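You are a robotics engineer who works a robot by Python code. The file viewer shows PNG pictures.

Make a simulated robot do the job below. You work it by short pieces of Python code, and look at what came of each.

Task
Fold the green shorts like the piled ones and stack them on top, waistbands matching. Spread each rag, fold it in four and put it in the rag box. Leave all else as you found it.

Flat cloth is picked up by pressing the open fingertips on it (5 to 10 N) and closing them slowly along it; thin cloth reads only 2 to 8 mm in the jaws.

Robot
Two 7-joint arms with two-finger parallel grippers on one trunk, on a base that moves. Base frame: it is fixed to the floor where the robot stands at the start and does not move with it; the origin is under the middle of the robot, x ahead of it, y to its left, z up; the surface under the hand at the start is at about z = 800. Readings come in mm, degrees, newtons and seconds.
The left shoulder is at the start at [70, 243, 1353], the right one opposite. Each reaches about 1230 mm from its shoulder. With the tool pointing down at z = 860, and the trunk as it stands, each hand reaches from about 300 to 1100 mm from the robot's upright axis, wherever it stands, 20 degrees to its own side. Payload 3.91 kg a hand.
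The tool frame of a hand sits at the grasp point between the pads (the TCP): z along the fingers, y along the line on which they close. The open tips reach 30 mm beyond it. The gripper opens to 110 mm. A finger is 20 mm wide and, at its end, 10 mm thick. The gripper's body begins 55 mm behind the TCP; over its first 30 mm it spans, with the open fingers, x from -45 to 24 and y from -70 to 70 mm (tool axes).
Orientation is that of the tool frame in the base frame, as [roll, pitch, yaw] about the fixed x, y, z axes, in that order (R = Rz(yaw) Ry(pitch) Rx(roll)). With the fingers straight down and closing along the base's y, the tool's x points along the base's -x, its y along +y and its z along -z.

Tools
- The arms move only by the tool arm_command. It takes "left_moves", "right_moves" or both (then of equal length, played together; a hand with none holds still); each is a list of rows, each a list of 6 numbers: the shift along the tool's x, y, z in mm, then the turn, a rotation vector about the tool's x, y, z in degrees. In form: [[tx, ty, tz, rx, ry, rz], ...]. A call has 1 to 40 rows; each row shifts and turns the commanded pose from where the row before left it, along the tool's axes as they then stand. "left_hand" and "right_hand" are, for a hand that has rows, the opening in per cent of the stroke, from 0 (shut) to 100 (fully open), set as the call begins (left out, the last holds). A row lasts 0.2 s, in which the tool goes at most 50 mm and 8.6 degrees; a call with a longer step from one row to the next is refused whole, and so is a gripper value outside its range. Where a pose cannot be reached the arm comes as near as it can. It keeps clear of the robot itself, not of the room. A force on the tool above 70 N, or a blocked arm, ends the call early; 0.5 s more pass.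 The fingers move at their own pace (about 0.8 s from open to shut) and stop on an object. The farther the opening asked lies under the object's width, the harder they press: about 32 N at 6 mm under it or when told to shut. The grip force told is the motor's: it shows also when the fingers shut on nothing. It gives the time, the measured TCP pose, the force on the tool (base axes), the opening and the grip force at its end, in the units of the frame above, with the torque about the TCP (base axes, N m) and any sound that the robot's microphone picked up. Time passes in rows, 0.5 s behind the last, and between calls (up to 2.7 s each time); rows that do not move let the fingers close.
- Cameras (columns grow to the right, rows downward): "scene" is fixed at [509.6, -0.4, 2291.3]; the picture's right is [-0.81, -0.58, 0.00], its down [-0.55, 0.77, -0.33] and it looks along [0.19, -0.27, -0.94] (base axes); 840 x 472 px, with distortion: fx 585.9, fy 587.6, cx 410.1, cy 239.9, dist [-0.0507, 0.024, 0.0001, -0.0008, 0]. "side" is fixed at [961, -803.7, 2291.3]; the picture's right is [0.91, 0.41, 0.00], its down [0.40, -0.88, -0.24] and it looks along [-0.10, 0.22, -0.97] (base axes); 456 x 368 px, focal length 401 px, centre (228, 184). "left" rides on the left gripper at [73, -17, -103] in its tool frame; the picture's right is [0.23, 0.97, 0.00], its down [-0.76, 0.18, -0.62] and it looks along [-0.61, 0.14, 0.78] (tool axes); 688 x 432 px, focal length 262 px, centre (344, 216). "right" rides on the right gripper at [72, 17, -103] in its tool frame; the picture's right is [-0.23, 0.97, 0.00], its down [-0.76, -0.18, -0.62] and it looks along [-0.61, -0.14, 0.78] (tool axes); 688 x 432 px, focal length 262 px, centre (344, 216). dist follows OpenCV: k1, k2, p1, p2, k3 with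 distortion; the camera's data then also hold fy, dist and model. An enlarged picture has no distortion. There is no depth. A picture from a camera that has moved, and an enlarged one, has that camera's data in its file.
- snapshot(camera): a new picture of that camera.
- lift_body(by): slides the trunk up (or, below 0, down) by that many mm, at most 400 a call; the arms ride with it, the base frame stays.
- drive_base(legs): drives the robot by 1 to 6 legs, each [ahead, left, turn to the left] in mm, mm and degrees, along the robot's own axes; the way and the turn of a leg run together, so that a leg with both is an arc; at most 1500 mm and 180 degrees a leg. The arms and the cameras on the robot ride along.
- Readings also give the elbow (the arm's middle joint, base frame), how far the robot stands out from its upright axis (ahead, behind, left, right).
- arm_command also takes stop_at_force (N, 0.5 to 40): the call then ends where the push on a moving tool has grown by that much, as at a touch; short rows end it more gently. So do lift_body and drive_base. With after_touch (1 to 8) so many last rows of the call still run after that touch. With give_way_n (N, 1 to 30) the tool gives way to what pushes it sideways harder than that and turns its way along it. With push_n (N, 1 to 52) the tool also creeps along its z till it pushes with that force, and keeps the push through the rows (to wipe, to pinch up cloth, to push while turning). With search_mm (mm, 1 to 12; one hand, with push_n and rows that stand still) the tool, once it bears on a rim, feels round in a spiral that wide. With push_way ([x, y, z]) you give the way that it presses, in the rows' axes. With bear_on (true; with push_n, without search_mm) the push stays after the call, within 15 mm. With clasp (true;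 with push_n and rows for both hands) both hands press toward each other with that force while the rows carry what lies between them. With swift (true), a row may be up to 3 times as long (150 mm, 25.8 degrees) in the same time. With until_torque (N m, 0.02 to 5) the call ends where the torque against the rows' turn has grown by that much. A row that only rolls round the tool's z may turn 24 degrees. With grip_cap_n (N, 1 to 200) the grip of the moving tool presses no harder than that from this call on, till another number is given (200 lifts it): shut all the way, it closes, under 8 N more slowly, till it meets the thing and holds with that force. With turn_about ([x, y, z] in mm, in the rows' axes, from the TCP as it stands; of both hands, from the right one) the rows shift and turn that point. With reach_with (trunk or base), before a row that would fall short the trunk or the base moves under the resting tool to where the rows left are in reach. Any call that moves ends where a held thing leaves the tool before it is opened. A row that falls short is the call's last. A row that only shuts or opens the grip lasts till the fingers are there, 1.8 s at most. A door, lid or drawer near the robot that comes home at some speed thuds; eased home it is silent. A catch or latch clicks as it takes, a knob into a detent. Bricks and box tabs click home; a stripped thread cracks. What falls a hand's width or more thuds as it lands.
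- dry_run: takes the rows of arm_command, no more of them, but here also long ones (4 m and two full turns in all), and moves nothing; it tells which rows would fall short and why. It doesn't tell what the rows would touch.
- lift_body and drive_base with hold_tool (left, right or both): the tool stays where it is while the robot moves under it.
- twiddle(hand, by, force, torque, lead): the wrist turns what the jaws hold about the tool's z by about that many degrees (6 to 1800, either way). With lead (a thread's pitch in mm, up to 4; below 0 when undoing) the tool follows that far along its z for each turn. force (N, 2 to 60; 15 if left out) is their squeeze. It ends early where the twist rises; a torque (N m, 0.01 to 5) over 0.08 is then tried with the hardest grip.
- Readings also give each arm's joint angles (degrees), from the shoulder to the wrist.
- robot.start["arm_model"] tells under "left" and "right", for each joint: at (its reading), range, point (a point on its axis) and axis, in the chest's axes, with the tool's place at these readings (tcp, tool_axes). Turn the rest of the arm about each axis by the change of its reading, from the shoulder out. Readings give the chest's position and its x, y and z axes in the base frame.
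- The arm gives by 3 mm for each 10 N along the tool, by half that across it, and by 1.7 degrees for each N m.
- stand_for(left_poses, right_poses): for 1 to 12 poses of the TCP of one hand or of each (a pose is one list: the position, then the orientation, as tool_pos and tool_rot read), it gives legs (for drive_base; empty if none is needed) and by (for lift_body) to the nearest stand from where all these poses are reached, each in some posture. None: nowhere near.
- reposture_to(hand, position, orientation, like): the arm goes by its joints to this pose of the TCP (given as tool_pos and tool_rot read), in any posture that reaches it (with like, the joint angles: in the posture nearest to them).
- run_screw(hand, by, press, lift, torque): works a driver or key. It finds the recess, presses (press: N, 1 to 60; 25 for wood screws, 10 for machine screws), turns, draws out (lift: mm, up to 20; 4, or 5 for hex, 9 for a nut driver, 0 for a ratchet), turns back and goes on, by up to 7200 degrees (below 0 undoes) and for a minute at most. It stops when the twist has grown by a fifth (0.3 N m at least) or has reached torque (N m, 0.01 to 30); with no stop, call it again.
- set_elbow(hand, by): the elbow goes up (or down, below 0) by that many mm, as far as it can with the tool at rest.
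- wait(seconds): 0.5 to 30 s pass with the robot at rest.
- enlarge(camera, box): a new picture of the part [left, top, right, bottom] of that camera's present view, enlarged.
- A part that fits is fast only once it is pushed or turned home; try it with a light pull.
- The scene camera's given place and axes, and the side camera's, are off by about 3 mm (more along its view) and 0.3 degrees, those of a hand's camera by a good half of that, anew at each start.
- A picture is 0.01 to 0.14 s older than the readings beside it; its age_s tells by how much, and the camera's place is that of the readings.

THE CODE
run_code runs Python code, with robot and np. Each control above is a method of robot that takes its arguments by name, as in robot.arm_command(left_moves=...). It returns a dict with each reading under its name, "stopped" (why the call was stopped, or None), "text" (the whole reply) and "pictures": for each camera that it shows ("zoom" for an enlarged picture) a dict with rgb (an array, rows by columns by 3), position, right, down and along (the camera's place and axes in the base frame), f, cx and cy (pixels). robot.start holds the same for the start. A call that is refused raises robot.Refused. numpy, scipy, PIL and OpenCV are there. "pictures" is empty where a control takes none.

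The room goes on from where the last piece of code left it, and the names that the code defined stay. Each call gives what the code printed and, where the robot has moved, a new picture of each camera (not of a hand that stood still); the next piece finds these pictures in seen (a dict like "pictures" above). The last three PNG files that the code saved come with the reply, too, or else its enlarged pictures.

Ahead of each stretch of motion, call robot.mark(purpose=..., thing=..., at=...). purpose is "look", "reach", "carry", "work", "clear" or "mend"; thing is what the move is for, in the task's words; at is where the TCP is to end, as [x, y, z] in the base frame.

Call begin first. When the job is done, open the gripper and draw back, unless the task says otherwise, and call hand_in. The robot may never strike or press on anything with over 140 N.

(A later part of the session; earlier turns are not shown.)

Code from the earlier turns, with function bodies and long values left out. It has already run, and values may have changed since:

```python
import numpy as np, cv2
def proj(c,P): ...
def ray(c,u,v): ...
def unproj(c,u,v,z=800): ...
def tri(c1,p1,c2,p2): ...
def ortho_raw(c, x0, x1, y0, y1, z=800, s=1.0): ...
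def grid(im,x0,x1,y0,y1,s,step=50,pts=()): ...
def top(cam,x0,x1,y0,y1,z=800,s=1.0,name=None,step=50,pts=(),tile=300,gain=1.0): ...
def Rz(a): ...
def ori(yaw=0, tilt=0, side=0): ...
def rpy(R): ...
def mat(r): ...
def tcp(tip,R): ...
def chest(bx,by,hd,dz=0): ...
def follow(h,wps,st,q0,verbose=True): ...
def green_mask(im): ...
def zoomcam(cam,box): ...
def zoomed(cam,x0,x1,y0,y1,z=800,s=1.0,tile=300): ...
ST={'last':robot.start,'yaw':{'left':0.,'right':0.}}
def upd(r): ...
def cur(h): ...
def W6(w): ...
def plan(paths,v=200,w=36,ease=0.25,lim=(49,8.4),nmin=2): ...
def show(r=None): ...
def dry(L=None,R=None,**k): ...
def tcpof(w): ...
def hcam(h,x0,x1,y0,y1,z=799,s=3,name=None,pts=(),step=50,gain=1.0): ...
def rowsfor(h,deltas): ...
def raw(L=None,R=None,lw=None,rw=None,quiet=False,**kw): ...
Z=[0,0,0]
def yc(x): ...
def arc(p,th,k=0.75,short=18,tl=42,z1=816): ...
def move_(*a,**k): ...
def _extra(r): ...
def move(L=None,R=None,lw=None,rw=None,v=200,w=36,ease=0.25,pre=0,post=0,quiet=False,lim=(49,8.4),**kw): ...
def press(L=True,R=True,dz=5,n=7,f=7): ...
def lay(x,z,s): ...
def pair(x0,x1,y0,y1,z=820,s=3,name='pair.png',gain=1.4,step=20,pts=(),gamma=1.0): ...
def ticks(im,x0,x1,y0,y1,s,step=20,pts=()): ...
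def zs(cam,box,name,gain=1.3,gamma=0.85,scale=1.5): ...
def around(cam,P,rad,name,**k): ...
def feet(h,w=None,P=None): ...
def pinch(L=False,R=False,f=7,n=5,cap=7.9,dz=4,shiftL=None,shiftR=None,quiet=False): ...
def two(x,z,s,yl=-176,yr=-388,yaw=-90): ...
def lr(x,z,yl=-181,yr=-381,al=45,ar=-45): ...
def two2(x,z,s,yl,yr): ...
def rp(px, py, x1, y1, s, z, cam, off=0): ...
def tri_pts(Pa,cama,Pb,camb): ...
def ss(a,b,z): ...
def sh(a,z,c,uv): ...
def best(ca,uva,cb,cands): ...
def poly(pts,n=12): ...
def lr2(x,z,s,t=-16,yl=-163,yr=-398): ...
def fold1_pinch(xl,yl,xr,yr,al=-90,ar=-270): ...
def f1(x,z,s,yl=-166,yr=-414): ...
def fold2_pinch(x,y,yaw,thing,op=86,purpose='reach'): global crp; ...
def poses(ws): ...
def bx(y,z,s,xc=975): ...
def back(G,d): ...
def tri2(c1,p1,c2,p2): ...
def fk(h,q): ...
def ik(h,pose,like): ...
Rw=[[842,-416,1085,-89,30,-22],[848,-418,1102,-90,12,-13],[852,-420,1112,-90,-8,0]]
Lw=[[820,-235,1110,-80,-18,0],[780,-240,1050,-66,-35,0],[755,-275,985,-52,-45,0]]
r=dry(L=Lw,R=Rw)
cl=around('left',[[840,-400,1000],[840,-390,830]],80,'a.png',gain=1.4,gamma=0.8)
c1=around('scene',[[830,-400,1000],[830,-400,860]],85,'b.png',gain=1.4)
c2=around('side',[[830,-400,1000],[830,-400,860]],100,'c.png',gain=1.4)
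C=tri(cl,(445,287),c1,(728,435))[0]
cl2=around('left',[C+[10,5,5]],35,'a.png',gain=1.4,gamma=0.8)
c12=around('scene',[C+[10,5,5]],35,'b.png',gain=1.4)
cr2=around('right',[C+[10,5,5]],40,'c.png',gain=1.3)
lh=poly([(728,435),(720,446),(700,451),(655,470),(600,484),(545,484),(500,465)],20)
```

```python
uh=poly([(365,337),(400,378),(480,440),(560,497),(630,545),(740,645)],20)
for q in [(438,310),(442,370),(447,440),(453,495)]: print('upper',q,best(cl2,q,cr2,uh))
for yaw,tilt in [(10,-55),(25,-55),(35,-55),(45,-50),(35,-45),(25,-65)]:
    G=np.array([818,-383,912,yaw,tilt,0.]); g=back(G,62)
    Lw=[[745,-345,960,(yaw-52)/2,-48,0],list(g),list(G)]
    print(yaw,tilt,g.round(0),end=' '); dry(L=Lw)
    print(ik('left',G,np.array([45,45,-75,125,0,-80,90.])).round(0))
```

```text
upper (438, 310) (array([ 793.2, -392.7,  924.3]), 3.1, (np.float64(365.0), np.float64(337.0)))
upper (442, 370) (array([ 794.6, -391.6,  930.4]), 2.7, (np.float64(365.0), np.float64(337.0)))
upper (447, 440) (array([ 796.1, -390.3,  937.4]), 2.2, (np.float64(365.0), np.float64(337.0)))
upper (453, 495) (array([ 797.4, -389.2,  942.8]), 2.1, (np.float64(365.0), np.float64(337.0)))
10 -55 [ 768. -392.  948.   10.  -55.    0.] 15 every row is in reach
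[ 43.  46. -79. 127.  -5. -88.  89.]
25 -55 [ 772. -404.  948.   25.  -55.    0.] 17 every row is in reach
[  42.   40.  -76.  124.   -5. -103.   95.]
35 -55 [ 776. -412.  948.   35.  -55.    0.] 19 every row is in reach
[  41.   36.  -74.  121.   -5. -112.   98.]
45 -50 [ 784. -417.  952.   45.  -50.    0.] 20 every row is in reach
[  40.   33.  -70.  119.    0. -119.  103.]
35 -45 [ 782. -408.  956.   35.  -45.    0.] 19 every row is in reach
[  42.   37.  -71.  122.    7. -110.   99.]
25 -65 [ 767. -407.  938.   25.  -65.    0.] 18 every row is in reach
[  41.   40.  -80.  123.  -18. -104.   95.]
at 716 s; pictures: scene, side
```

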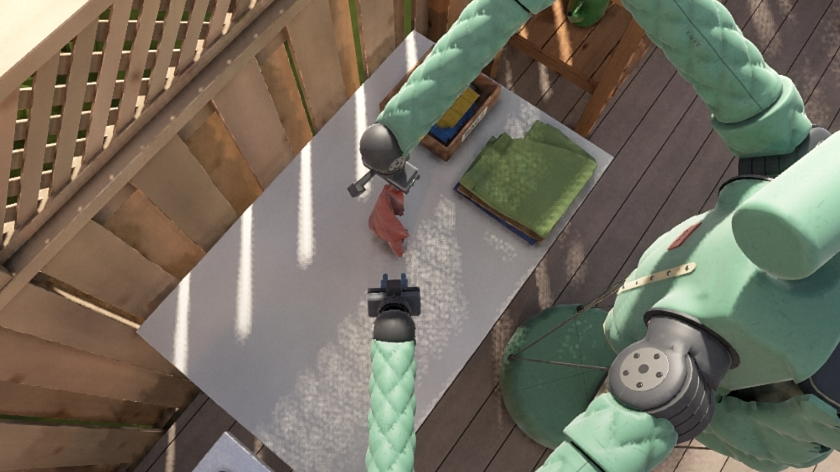

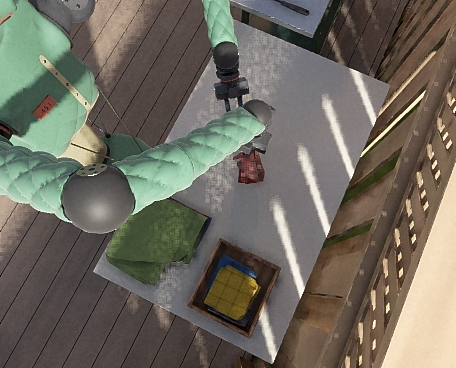

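```python
uh=poly([(768,425),(755,445),(738,455),(700,375),(640,295),(560,185),(430,10)],20)
for q in [(438,310),(442,370),(447,440),(453,495)]: print('upper',q,best(cl2,q,c12,uh))
G=np.array([818,-385,913,28,-60,0.]); g=back(G,58)
Lw=[[742,-345,962,-12,-52,0],list(g)]
dry(L=Lw+[list(G)])
```

```text
upper (438, 310) (array([ 798.2, -397.6,  921. ]), 0.0, (np.float64(744.0), np.float64(452.0)))
upper (442, 370) (array([ 799. , -396.1,  927.6]), 0.0, (np.float64(730.0), np.float64(439.0)))
upper (447, 440) (array([ 801.5, -396.5,  934.1]), 0.0, (np.float64(713.0), np.float64(403.0)))
upper (453, 495) (array([ 803.5, -396.7,  939.3]), 0.2, (np.float64(700.0), np.float64(375.0)))
18 every row is in reach
at 716 s; pictures: scene, side
```

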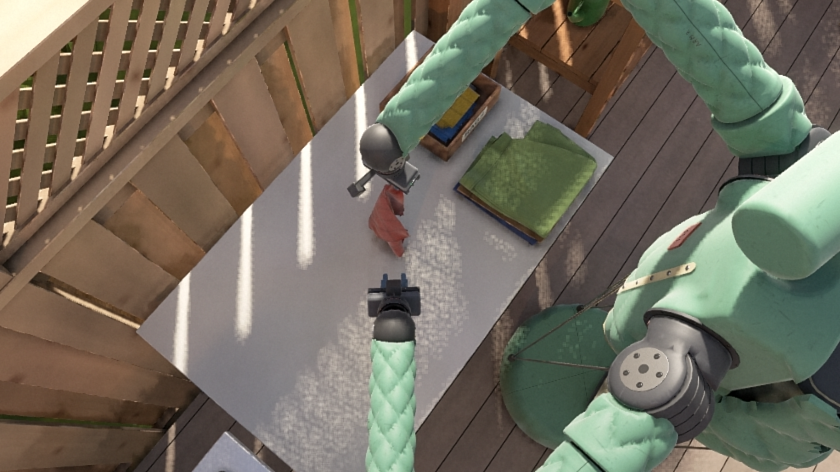

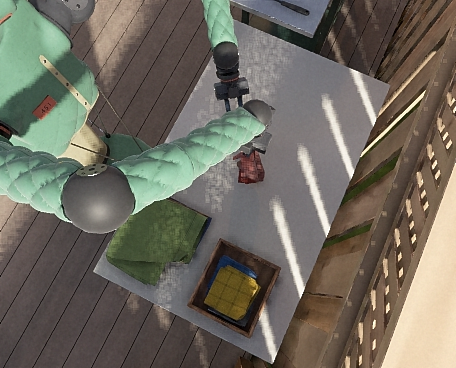

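```python
G=np.array([819,-385.5,911,28,-60,0.]); g=back(G,56)
Lw=[[742,-345,962,-12,-52,0],list(g)]
robot.mark(purpose='reach',thing='next corner of the red rag',at=tcpof(G))
move(L=Lw,lw=32,v=150,w=38,post=1)
cl2=around('left',[C+[10,5,5]],40,'a.png',gain=1.4,gamma=0.8)
c12=around('scene',[C+[0,0,5]],45,'b.png',gain=1.4)
print(proj(cl2,[C,G[:3]])[0],proj(c12,[C])[0])
```

```text
left tip [ 776.5 -408.5  938.9   28.5  -59.9    0.1] w 33.0 grip 0.0 F [0.5, -0.9, -0.6] q [  24.   32.  -61.  129.  -25. -109.   80.] elb [443.0, -43.0, 928.0]
right tip [ 851.5 -420.1 1112.4  -90.2   -8.2   -0. ] w 1.9 grip 31.9 F [-0.4, -0.3, -0.1] q [ 124.    1. -131.   99.  -58.   59.  -15.] elb [689.0, -767.0, 1631.0]
t 718.8 base [156.4, -545.6, -0.4] stopped None
[[538.49 273.41]
 [572.6  299.5 ]] [[647.99 399.95]]
at 719 s; pictures: scene, left, side, a.png, b.png
```

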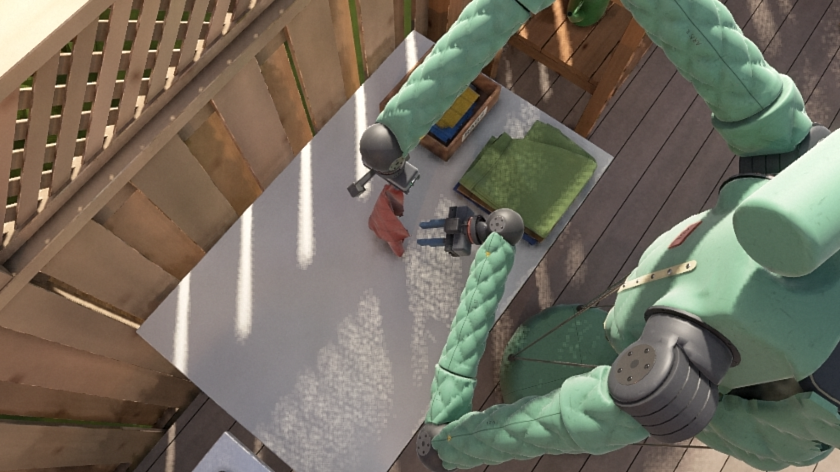

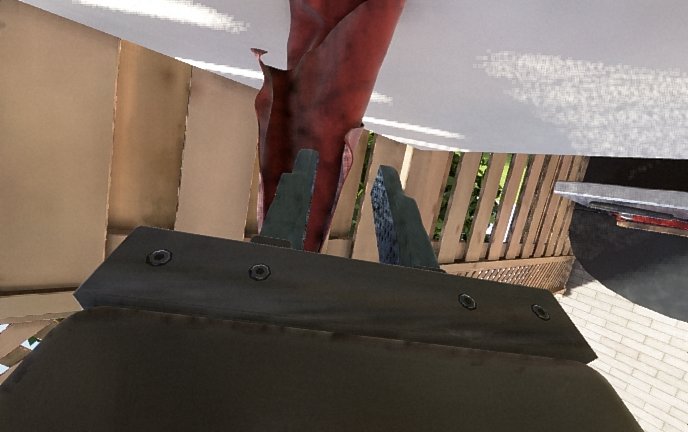

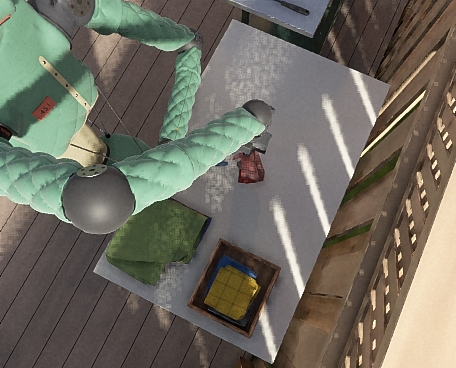

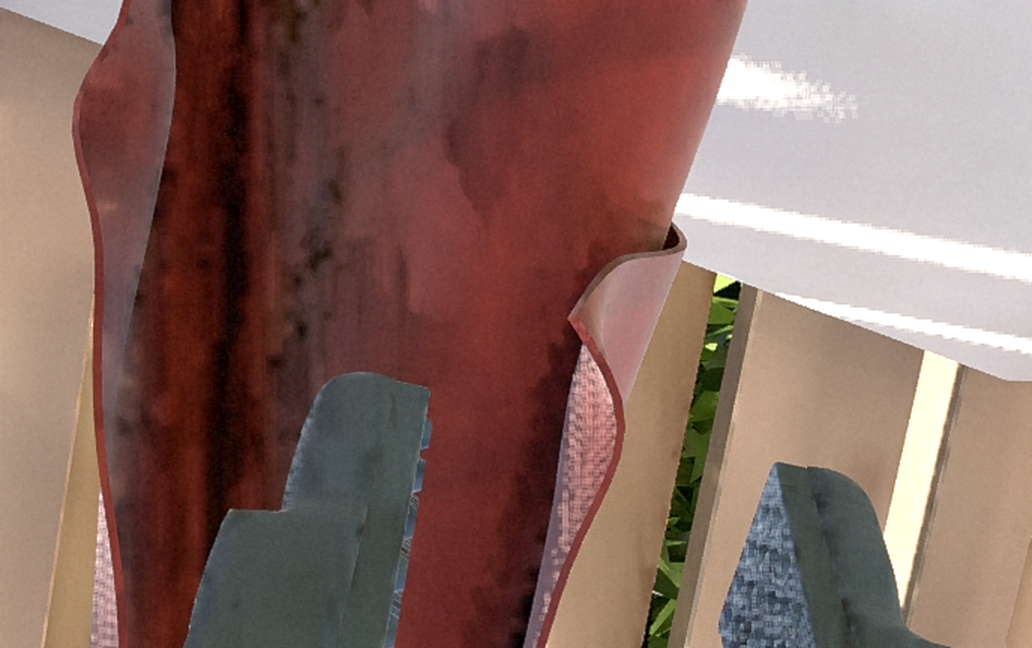

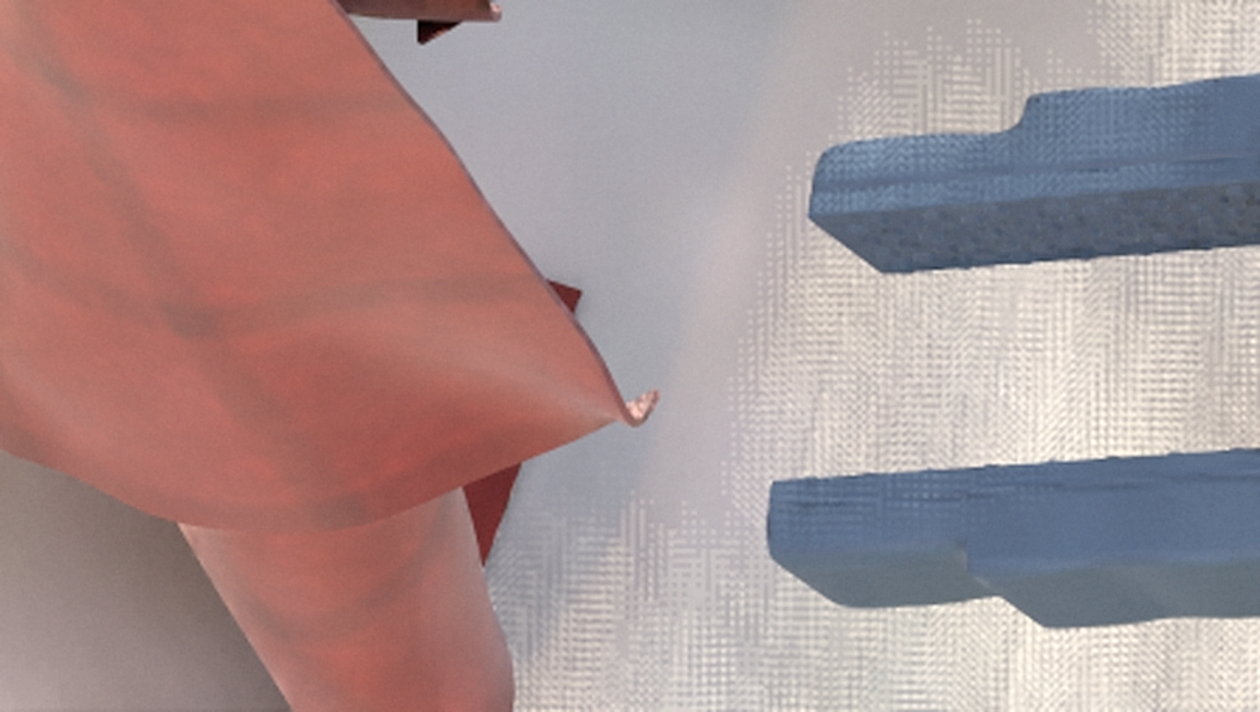

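```python
C2,e=tri(cl2,(570,318),c12,(657,392)); print(C2,e)
G=np.array([819,-385.5,911,28,-60,0.]); G[:3]+=C2-C; G[:2]+=np.array([-0.47,0.88])*2.5; print(G)
move(L=[list(G)],lw=28,v=70,post=1)
cl2=zs('left',[290,100,420,230],'a.png',gain=1.4,gamma=0.8)
c12=around('scene',[C+[0,0,5]],45,'b.png',gain=1.4)
```

```text
[ 797.07 -401.83  918.09] 3.792032906030193
[ 815.29 -381.67  916.     28.    -60.      0.  ]
left tip [ 815.2 -380.9  915.6   28.   -59.7   -0. ] w 28.2 grip 0.1 F [0.8, -0.7, -0.5] q [  25.   35.  -59.  125.  -22. -103.   81.] elb [441.0, -22.0, 940.0]
right tip [ 851.6 -420.1 1112.3  -90.2   -8.2   -0. ] w 1.9 grip 32.4 F [-0.6, -0.5, -0.3] q [ 124.    1. -131.   99.  -58.   59.  -15.] elb [689.0, -768.0, 1631.0]
t 720.1 base [156.4, -545.6, -0.4] stopped None
at 720 s; pictures: scene, left, side, a.png, b.png
```

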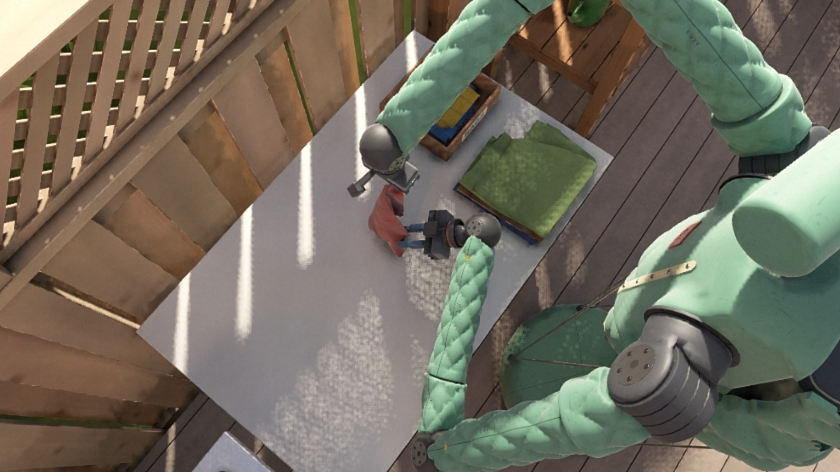

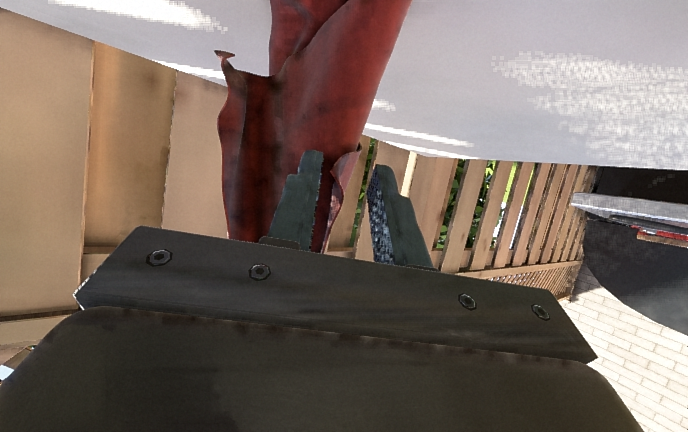

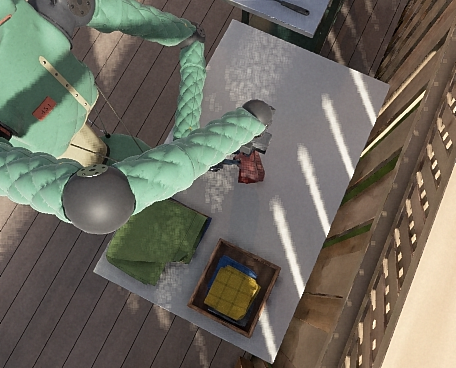

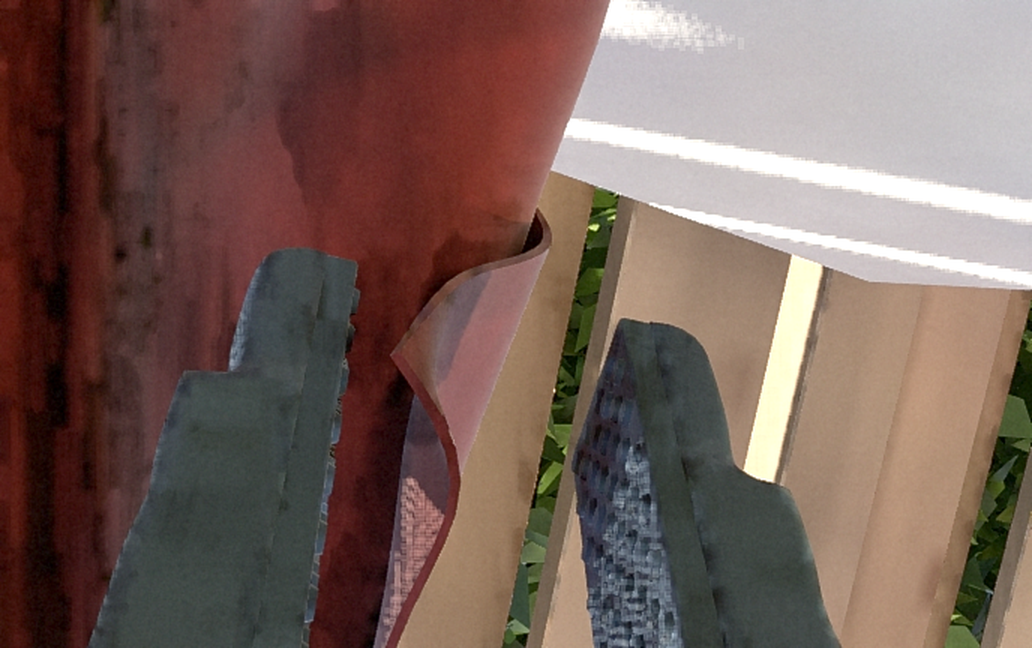

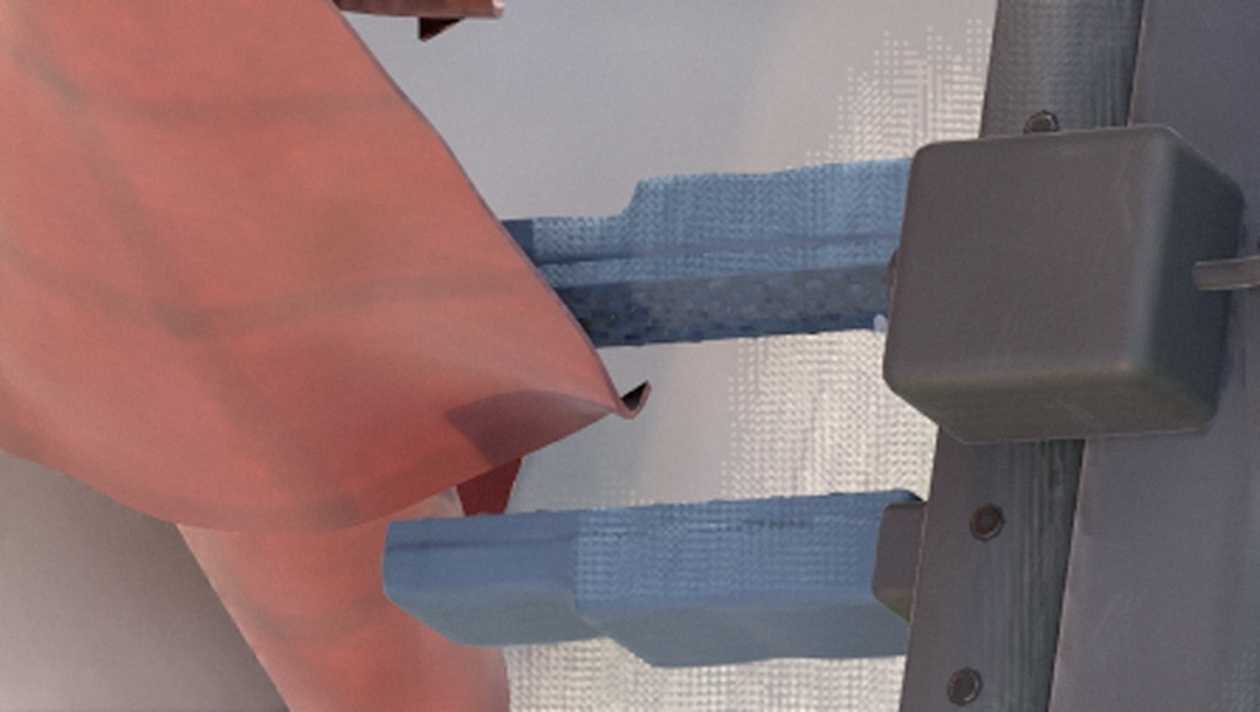

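```python
raw(L=[Z]*2,lw=0,grip_cap_n=30)
cl2=zs('left',[290,100,420,230],'a.png',gain=1.4,gamma=0.8)
Lw=[[790,-335,975,-5,-48,0],[815,-255,1060,-50,-28,0],[880,-205,1120,-82,-10,0],[930,-185,1128,-90,-5,0]]
Rw=[[855,-425,1135,-90,-8,0],[870,-425,1150,-90,-8,0],[905,-412,1138,-90,-8,0],[930,-405,1128,-90,-8,0]]
for a,b in zip(Lw,Rw): print(np.linalg.norm(np.subtract(a[:3],b[:3])).round(0),end=' ')
dry(L=Lw,R=Rw)
```

```text
left tip [ 815.4 -381.5  915.7   27.9  -60.2    0. ] w 1.9 grip 31.6 F [0.6, -0.7, -0.4] q [  25.   34.  -59.  125.  -23. -103.   81.] elb [441.0, -22.0, 940.0]
right tip [ 851.5 -420.2 1112.4  -90.2   -8.2   -0. ] w 1.9 grip 31.7 F [-0.6, -0.4, -0.2] q [ 124.    1. -131.   99.  -58.   59.  -16.] elb [689.0, -768.0, 1631.0]
t 721.1 base [156.4, -545.6, -0.4] stopped None
195.0 200.0 209.0 220.0 19 every row is in reach
at 721 s; pictures: scene, left, side, a.png
```

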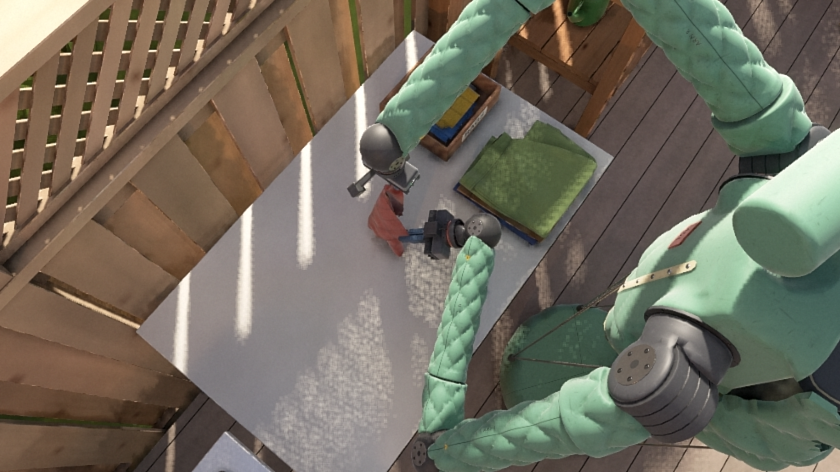

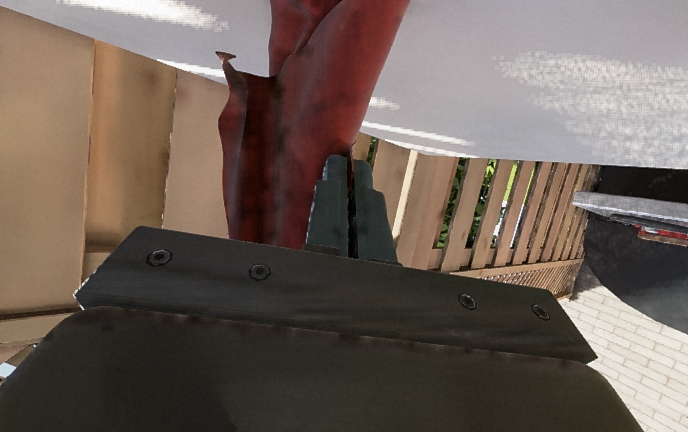

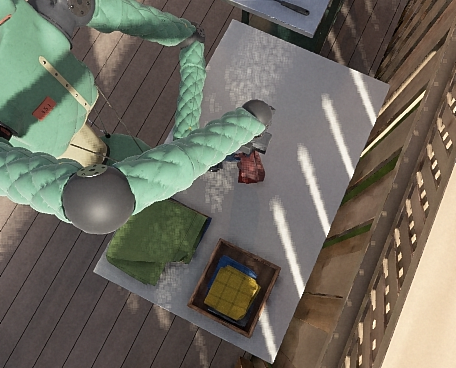

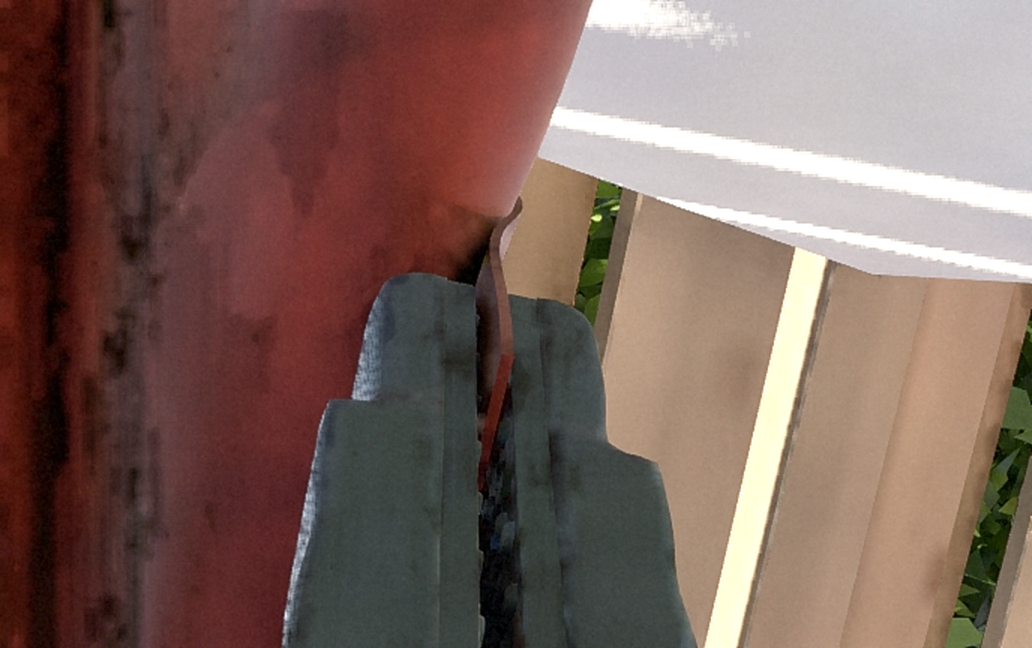

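```python
robot.mark(purpose='work',thing='red rag (spread it between both hands)',at=tcpof(Lw[-1]))
move(L=Lw,R=Rw,v=130,w=38,post=2)
c1=around('scene',[[930,-280,1120],[930,-280,830]],130,'a.png',gain=1.3)
c2=around('side',[[930,-280,1120],[930,-280,830]],150,'b.png',gain=1.3)
```

```text
left tip [ 931.3 -184.9 1127.2  -90.3   -5.2    0.2] w 1.9 grip 32.1 F [0.6, -0.9, -0.8] q [  66.   57.  -58.  104.   83. -101.  -47.] elb [536.0, 131.0, 1240.0]
right tip [ 929.6 -405.2 1128.2  -90.2   -8.2   -0. ] w 1.9 grip 31.4 F [-0.6, -0.3, 0.0] q [ 118.    1. -127.   88.  -59.   67.  -22.] elb [712.0, -772.0, 1590.0]
t 726.0 base [156.4, -545.6, -0.4] stopped None
at 727 s; pictures: scene, right, left, side, a.png, b.png
```

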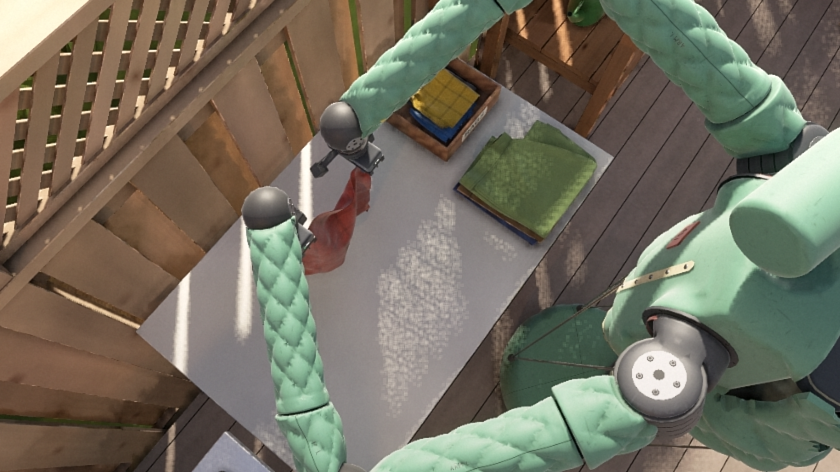

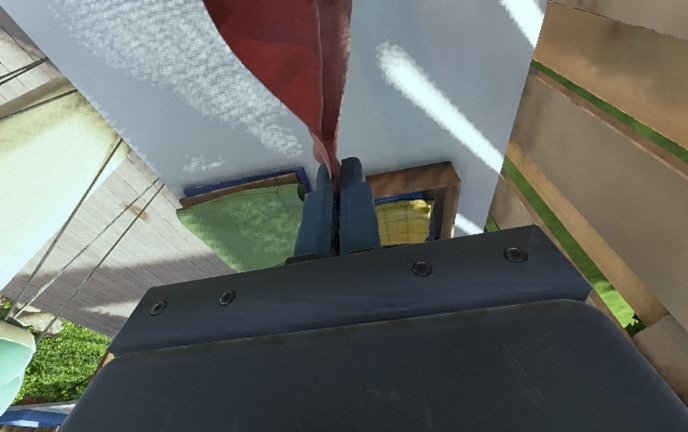

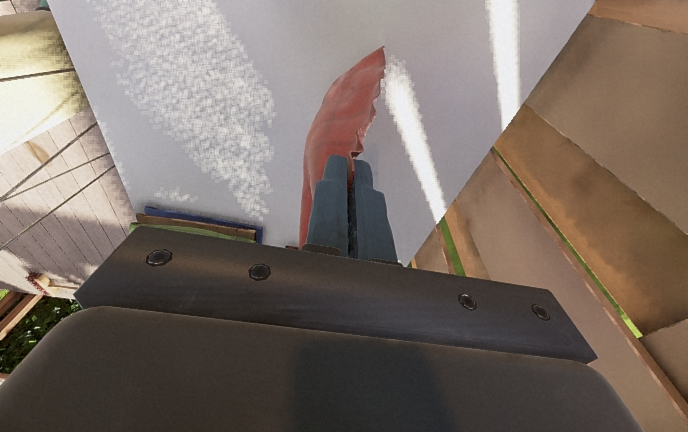

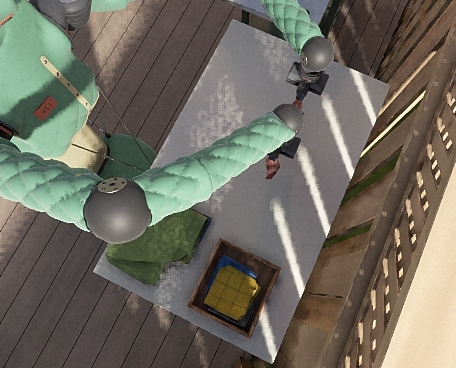

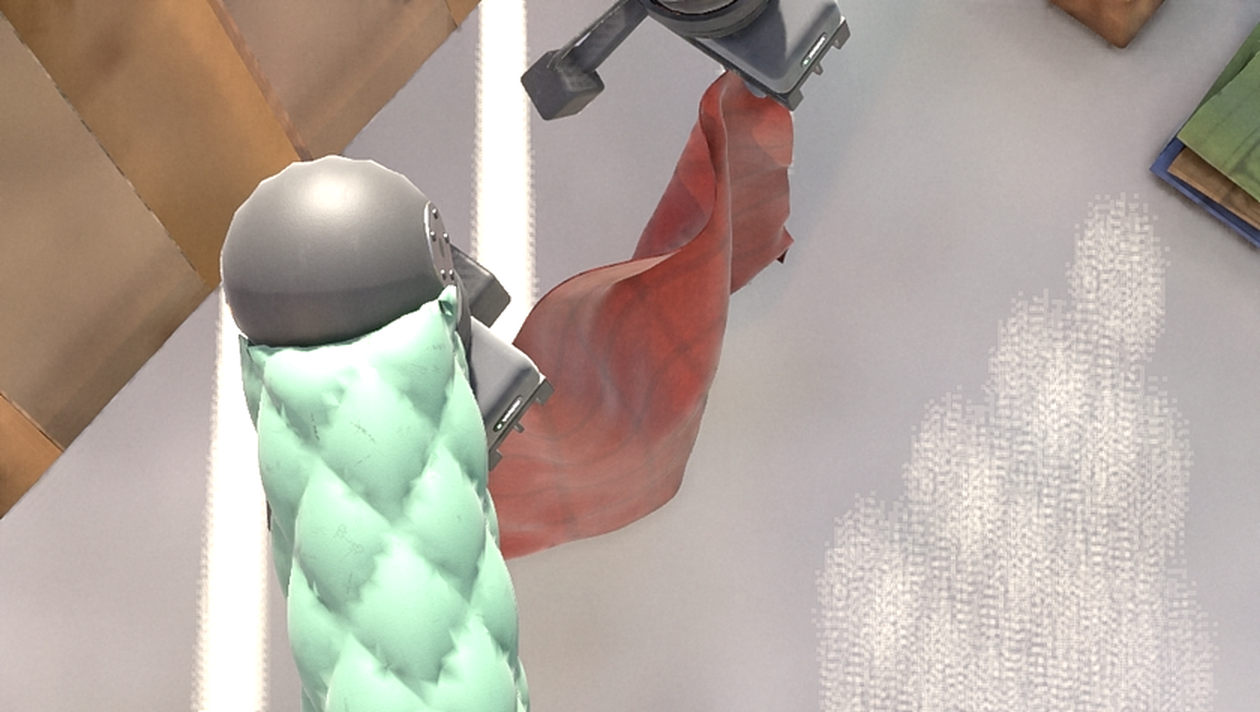

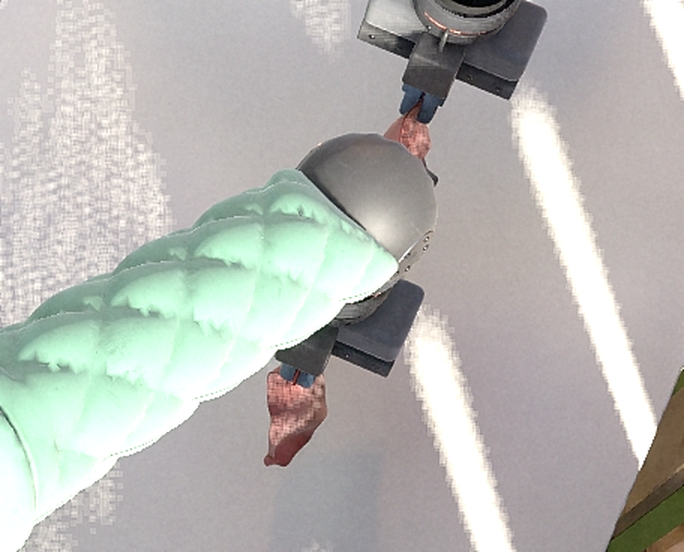

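```python
move(L=[[945,-165,1122,-90,-5,0]],R=[[945,-420,1122,-90,-14,0]],v=60,post=2)
c1=around('scene',[[940,-290,1120],[940,-290,830]],130,'a.png',gain=1.3)
```

```text
left tip [ 945.  -165.2 1122.   -90.2   -4.9   -0.1] w 1.9 grip 31.8 F [0.7, -1.2, -0.4] q [  66.   57.  -58.  101.   83. -100.  -50.] elb [534.0, 132.0, 1240.0]
right tip [ 945.8 -420.  1121.7  -89.9  -13.7   -0. ] w 1.9 grip 31.5 F [-0.4, -0.1, 0.0] q [ 118.   -1. -129.   85.  -60.   71.  -23.] elb [713.0, -755.0, 1585.0]
t 731.5 base [156.4, -545.6, -0.4] stopped None
at 732 s; pictures: scene, right, left, side, a.png
```

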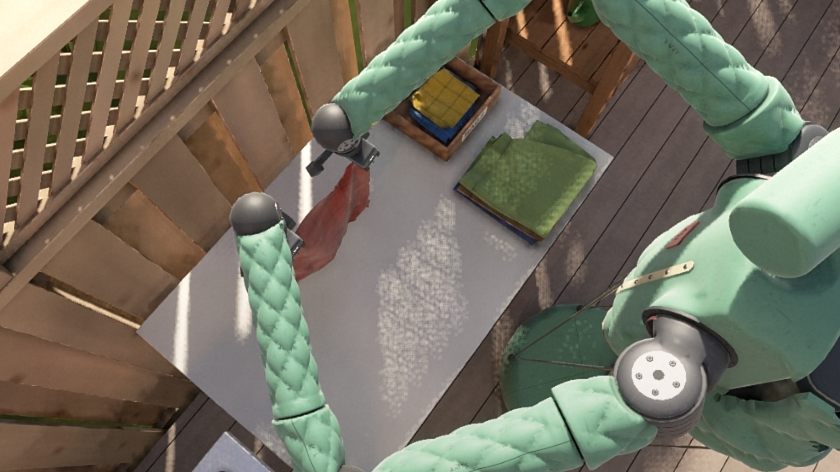

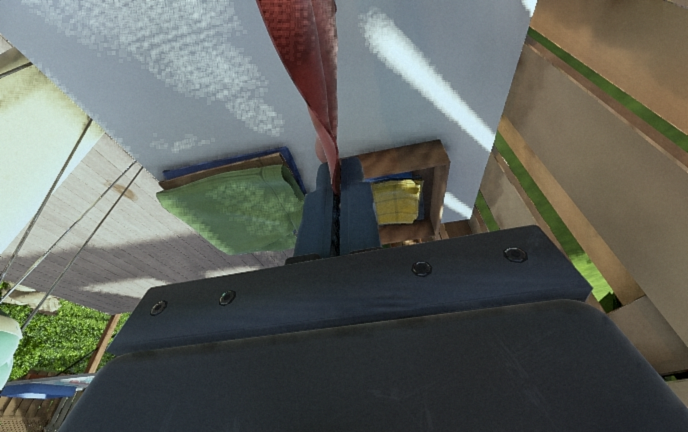

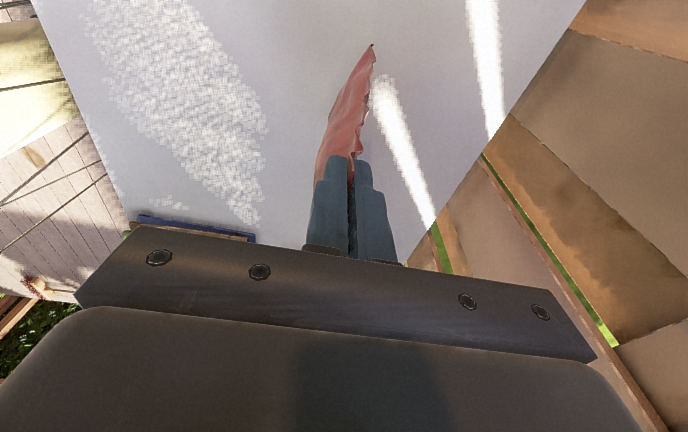

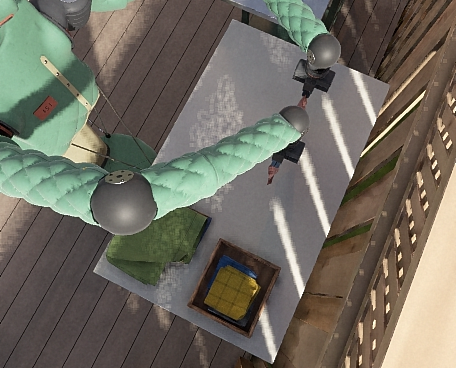

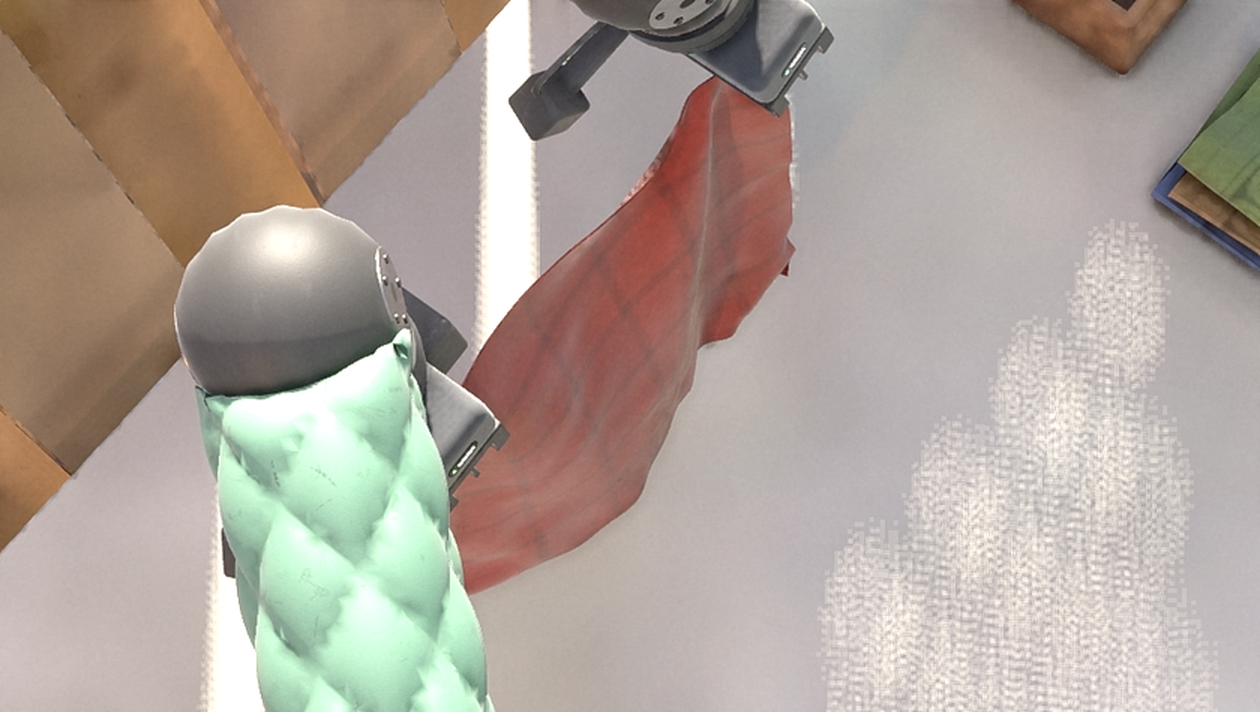

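```python
seq=[(975,1105,0),(958,1072,6),(918,1038,12),(872,998,15),(802,933,18),(737,873,18),(687,830,17),(660,813,15)]
Lw=[[x,-160,z,-90,-5,-s] for x,z,s in seq]; Rw=[[x,-424,z,-90,-12,-s] for x,z,s in seq]
dry(L=Lw,R=Rw)
q=np.array(ST['last']['right_joint angles'])
for p in Rw: q=ik('right',p,q); print(q.round(0),fk('right',q)[2][3].round(0))
```

```text
13 every row is in reach
[ 114.   -1. -130.   79.  -60.   70.  -27.] [ 729. -747. 1553.]
[ 115.   -1. -133.   85.  -66.   63.  -20.] [ 726. -741. 1560.]
[ 117.   -3. -136.   94.  -74.   56.   -9.] [ 718. -726. 1575.]
[ 117.   -6. -138.  100.  -82.   51.    2.] [ 715. -702. 1575.]
[ 115.  -10. -141.  107.  -94.   48.   20.] [ 718. -663. 1550.]
[ 110.  -14. -142.  110. -102.   49.   32.] [ 725. -632. 1507.]
[ 106.  -16. -143.  112. -107.   50.   39.] [ 729. -610. 1468.]
[ 104.  -17. -144.  112. -107.   50.   41.] [ 730. -604. 1450.]
at 734 s; pictures: scene, side
```

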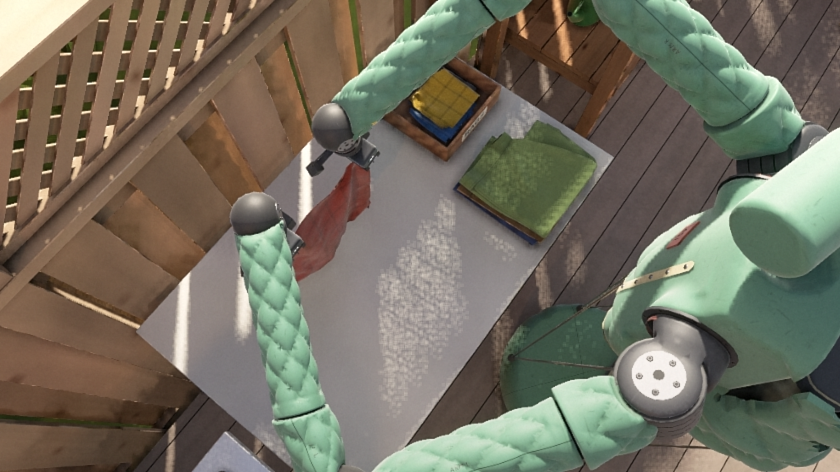

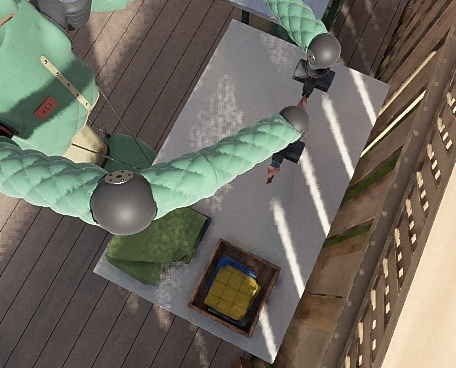

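```python
robot.mark(purpose='carry',thing='red rag (lay it flat)',at=tcpof(Lw[-1]))
move(L=Lw,R=Rw,v=120)
pair(600,1020,-520,-100,z=803,s=2,gain=1.4)
```

```text
left tip [ 658.9 -162.   813.4  -89.9   -4.9  -14.9] w 1.9 grip 32.5 F [0.9, -1.0, -0.6] q [ 30.  78. -69. 130.  43. -58. -27.] elb [318.0, 219.0, 1228.0]
right tip [ 660.2 -424.6  812.8  -90.   -12.   -14.9] w 1.9 grip 32.5 F [-0.6, -0.6, -0.1] q [  93.   -4. -133.  113. -114.   68.   34.] elb [762.0, -720.0, 1359.0]
t 738.0 base [156.4, -545.6, -0.4] stopped None
at 738 s; pictures: scene, right, left, side, pair.png
```

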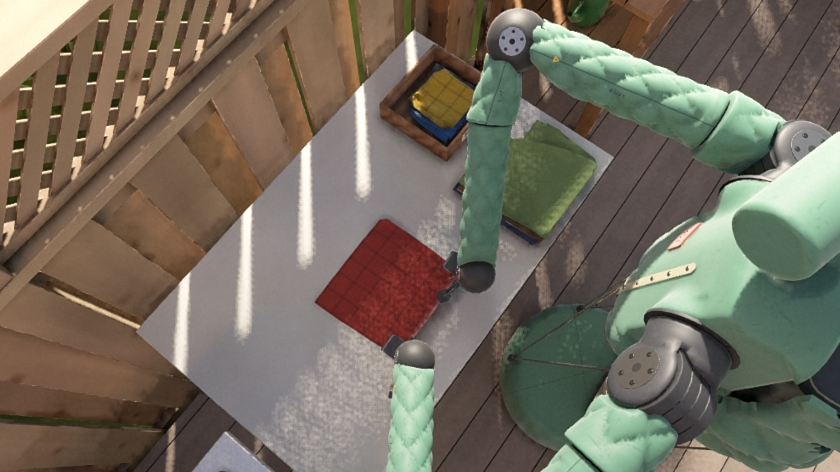

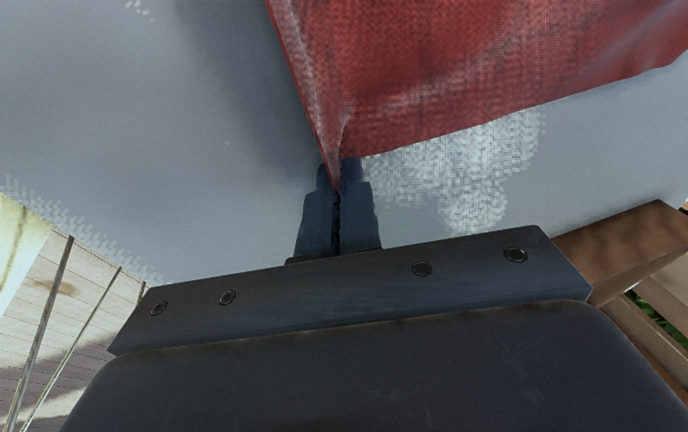

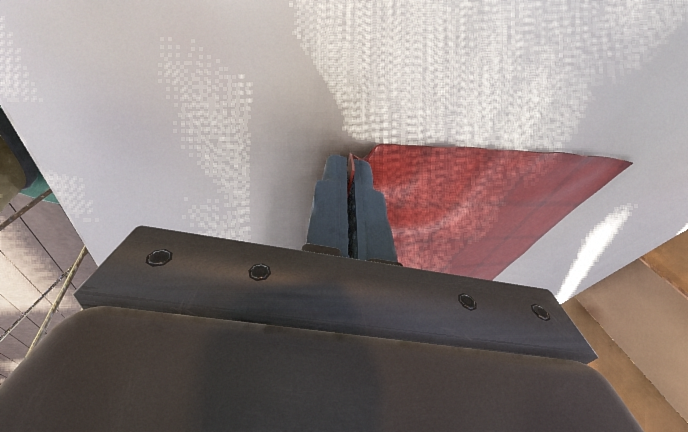

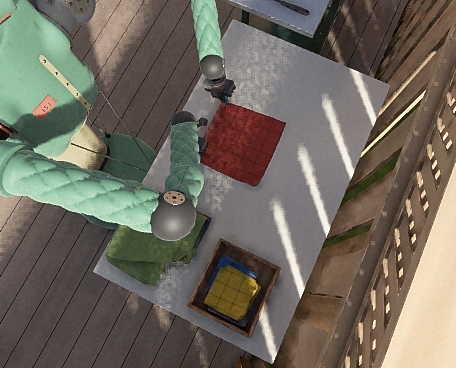

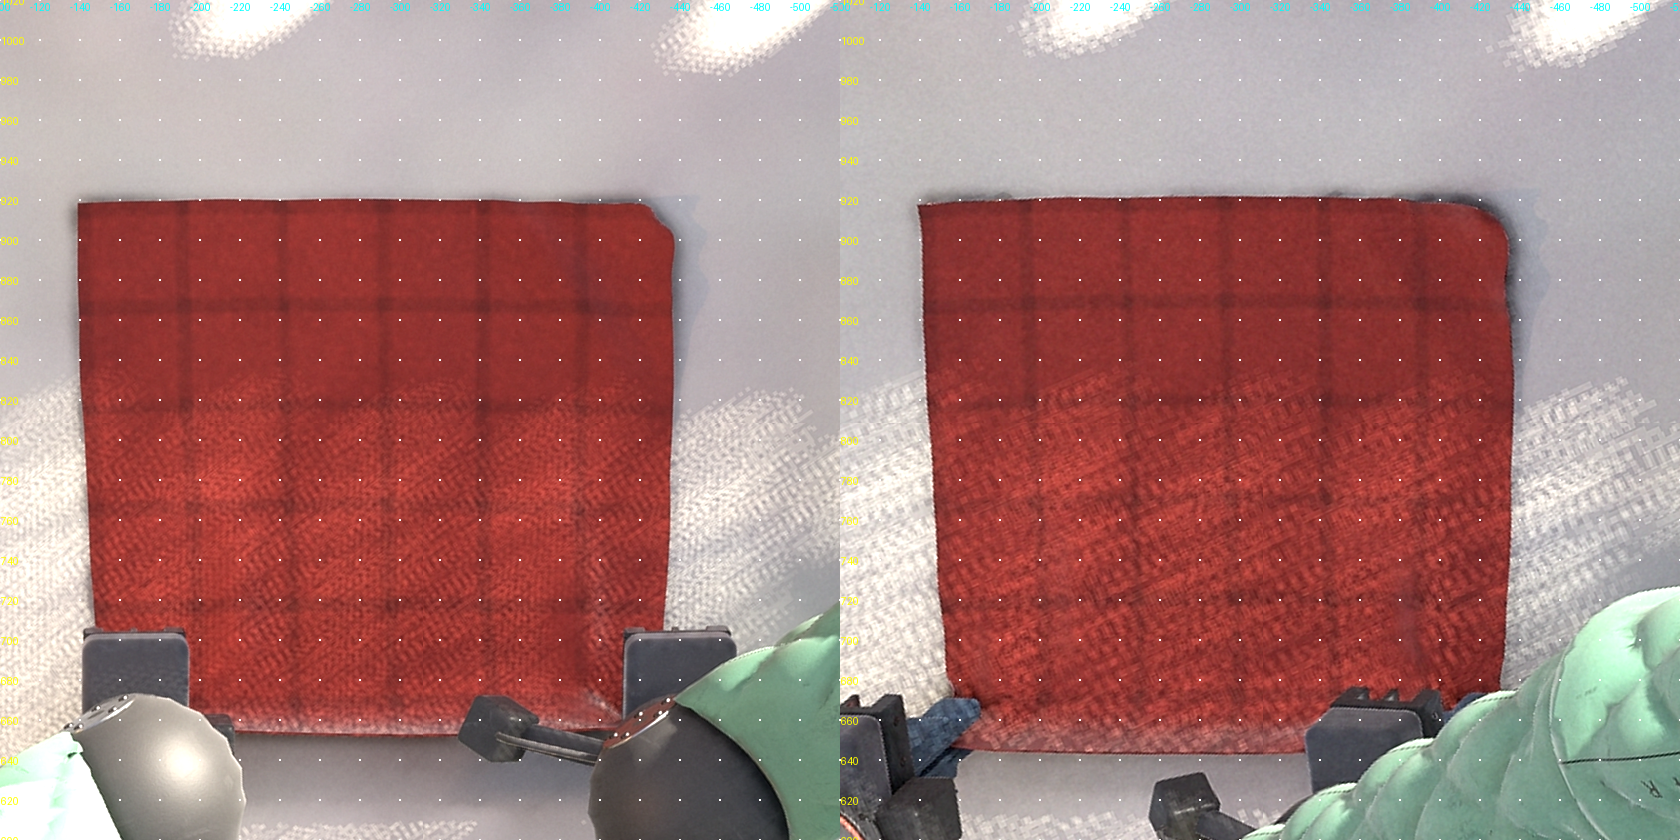

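```python
Lw=[[630,-160,813,-90,-5,-10]]; Rw=[[630,-424,813,-90,-12,-10]]
dry(L=Lw,R=Rw)
move(L=Lw,R=Rw,v=70)
pair(560,980,-520,-100,z=803,s=2,gain=1.4)
```

```text
2 every row is in reach
left tip [ 630.8 -160.2  813.6  -89.9   -5.2  -10.2] w 1.9 grip 32.2 F [1.0, -1.1, -0.5] q [ 30.  79. -70. 131.  47. -59. -29.] elb [312.0, 222.0, 1237.0]
right tip [ 629.6 -423.9  813.5  -90.   -12.   -10. ] w 1.9 grip 31.9 F [-0.6, -0.3, 0.0] q [  92.   -4. -131.  114. -110.   67.   33.] elb [763.0, -726.0, 1349.0]
t 739.2 base [156.4, -545.6, -0.4] stopped None
at 739 s; pictures: scene, right, left, side, pair.png
```

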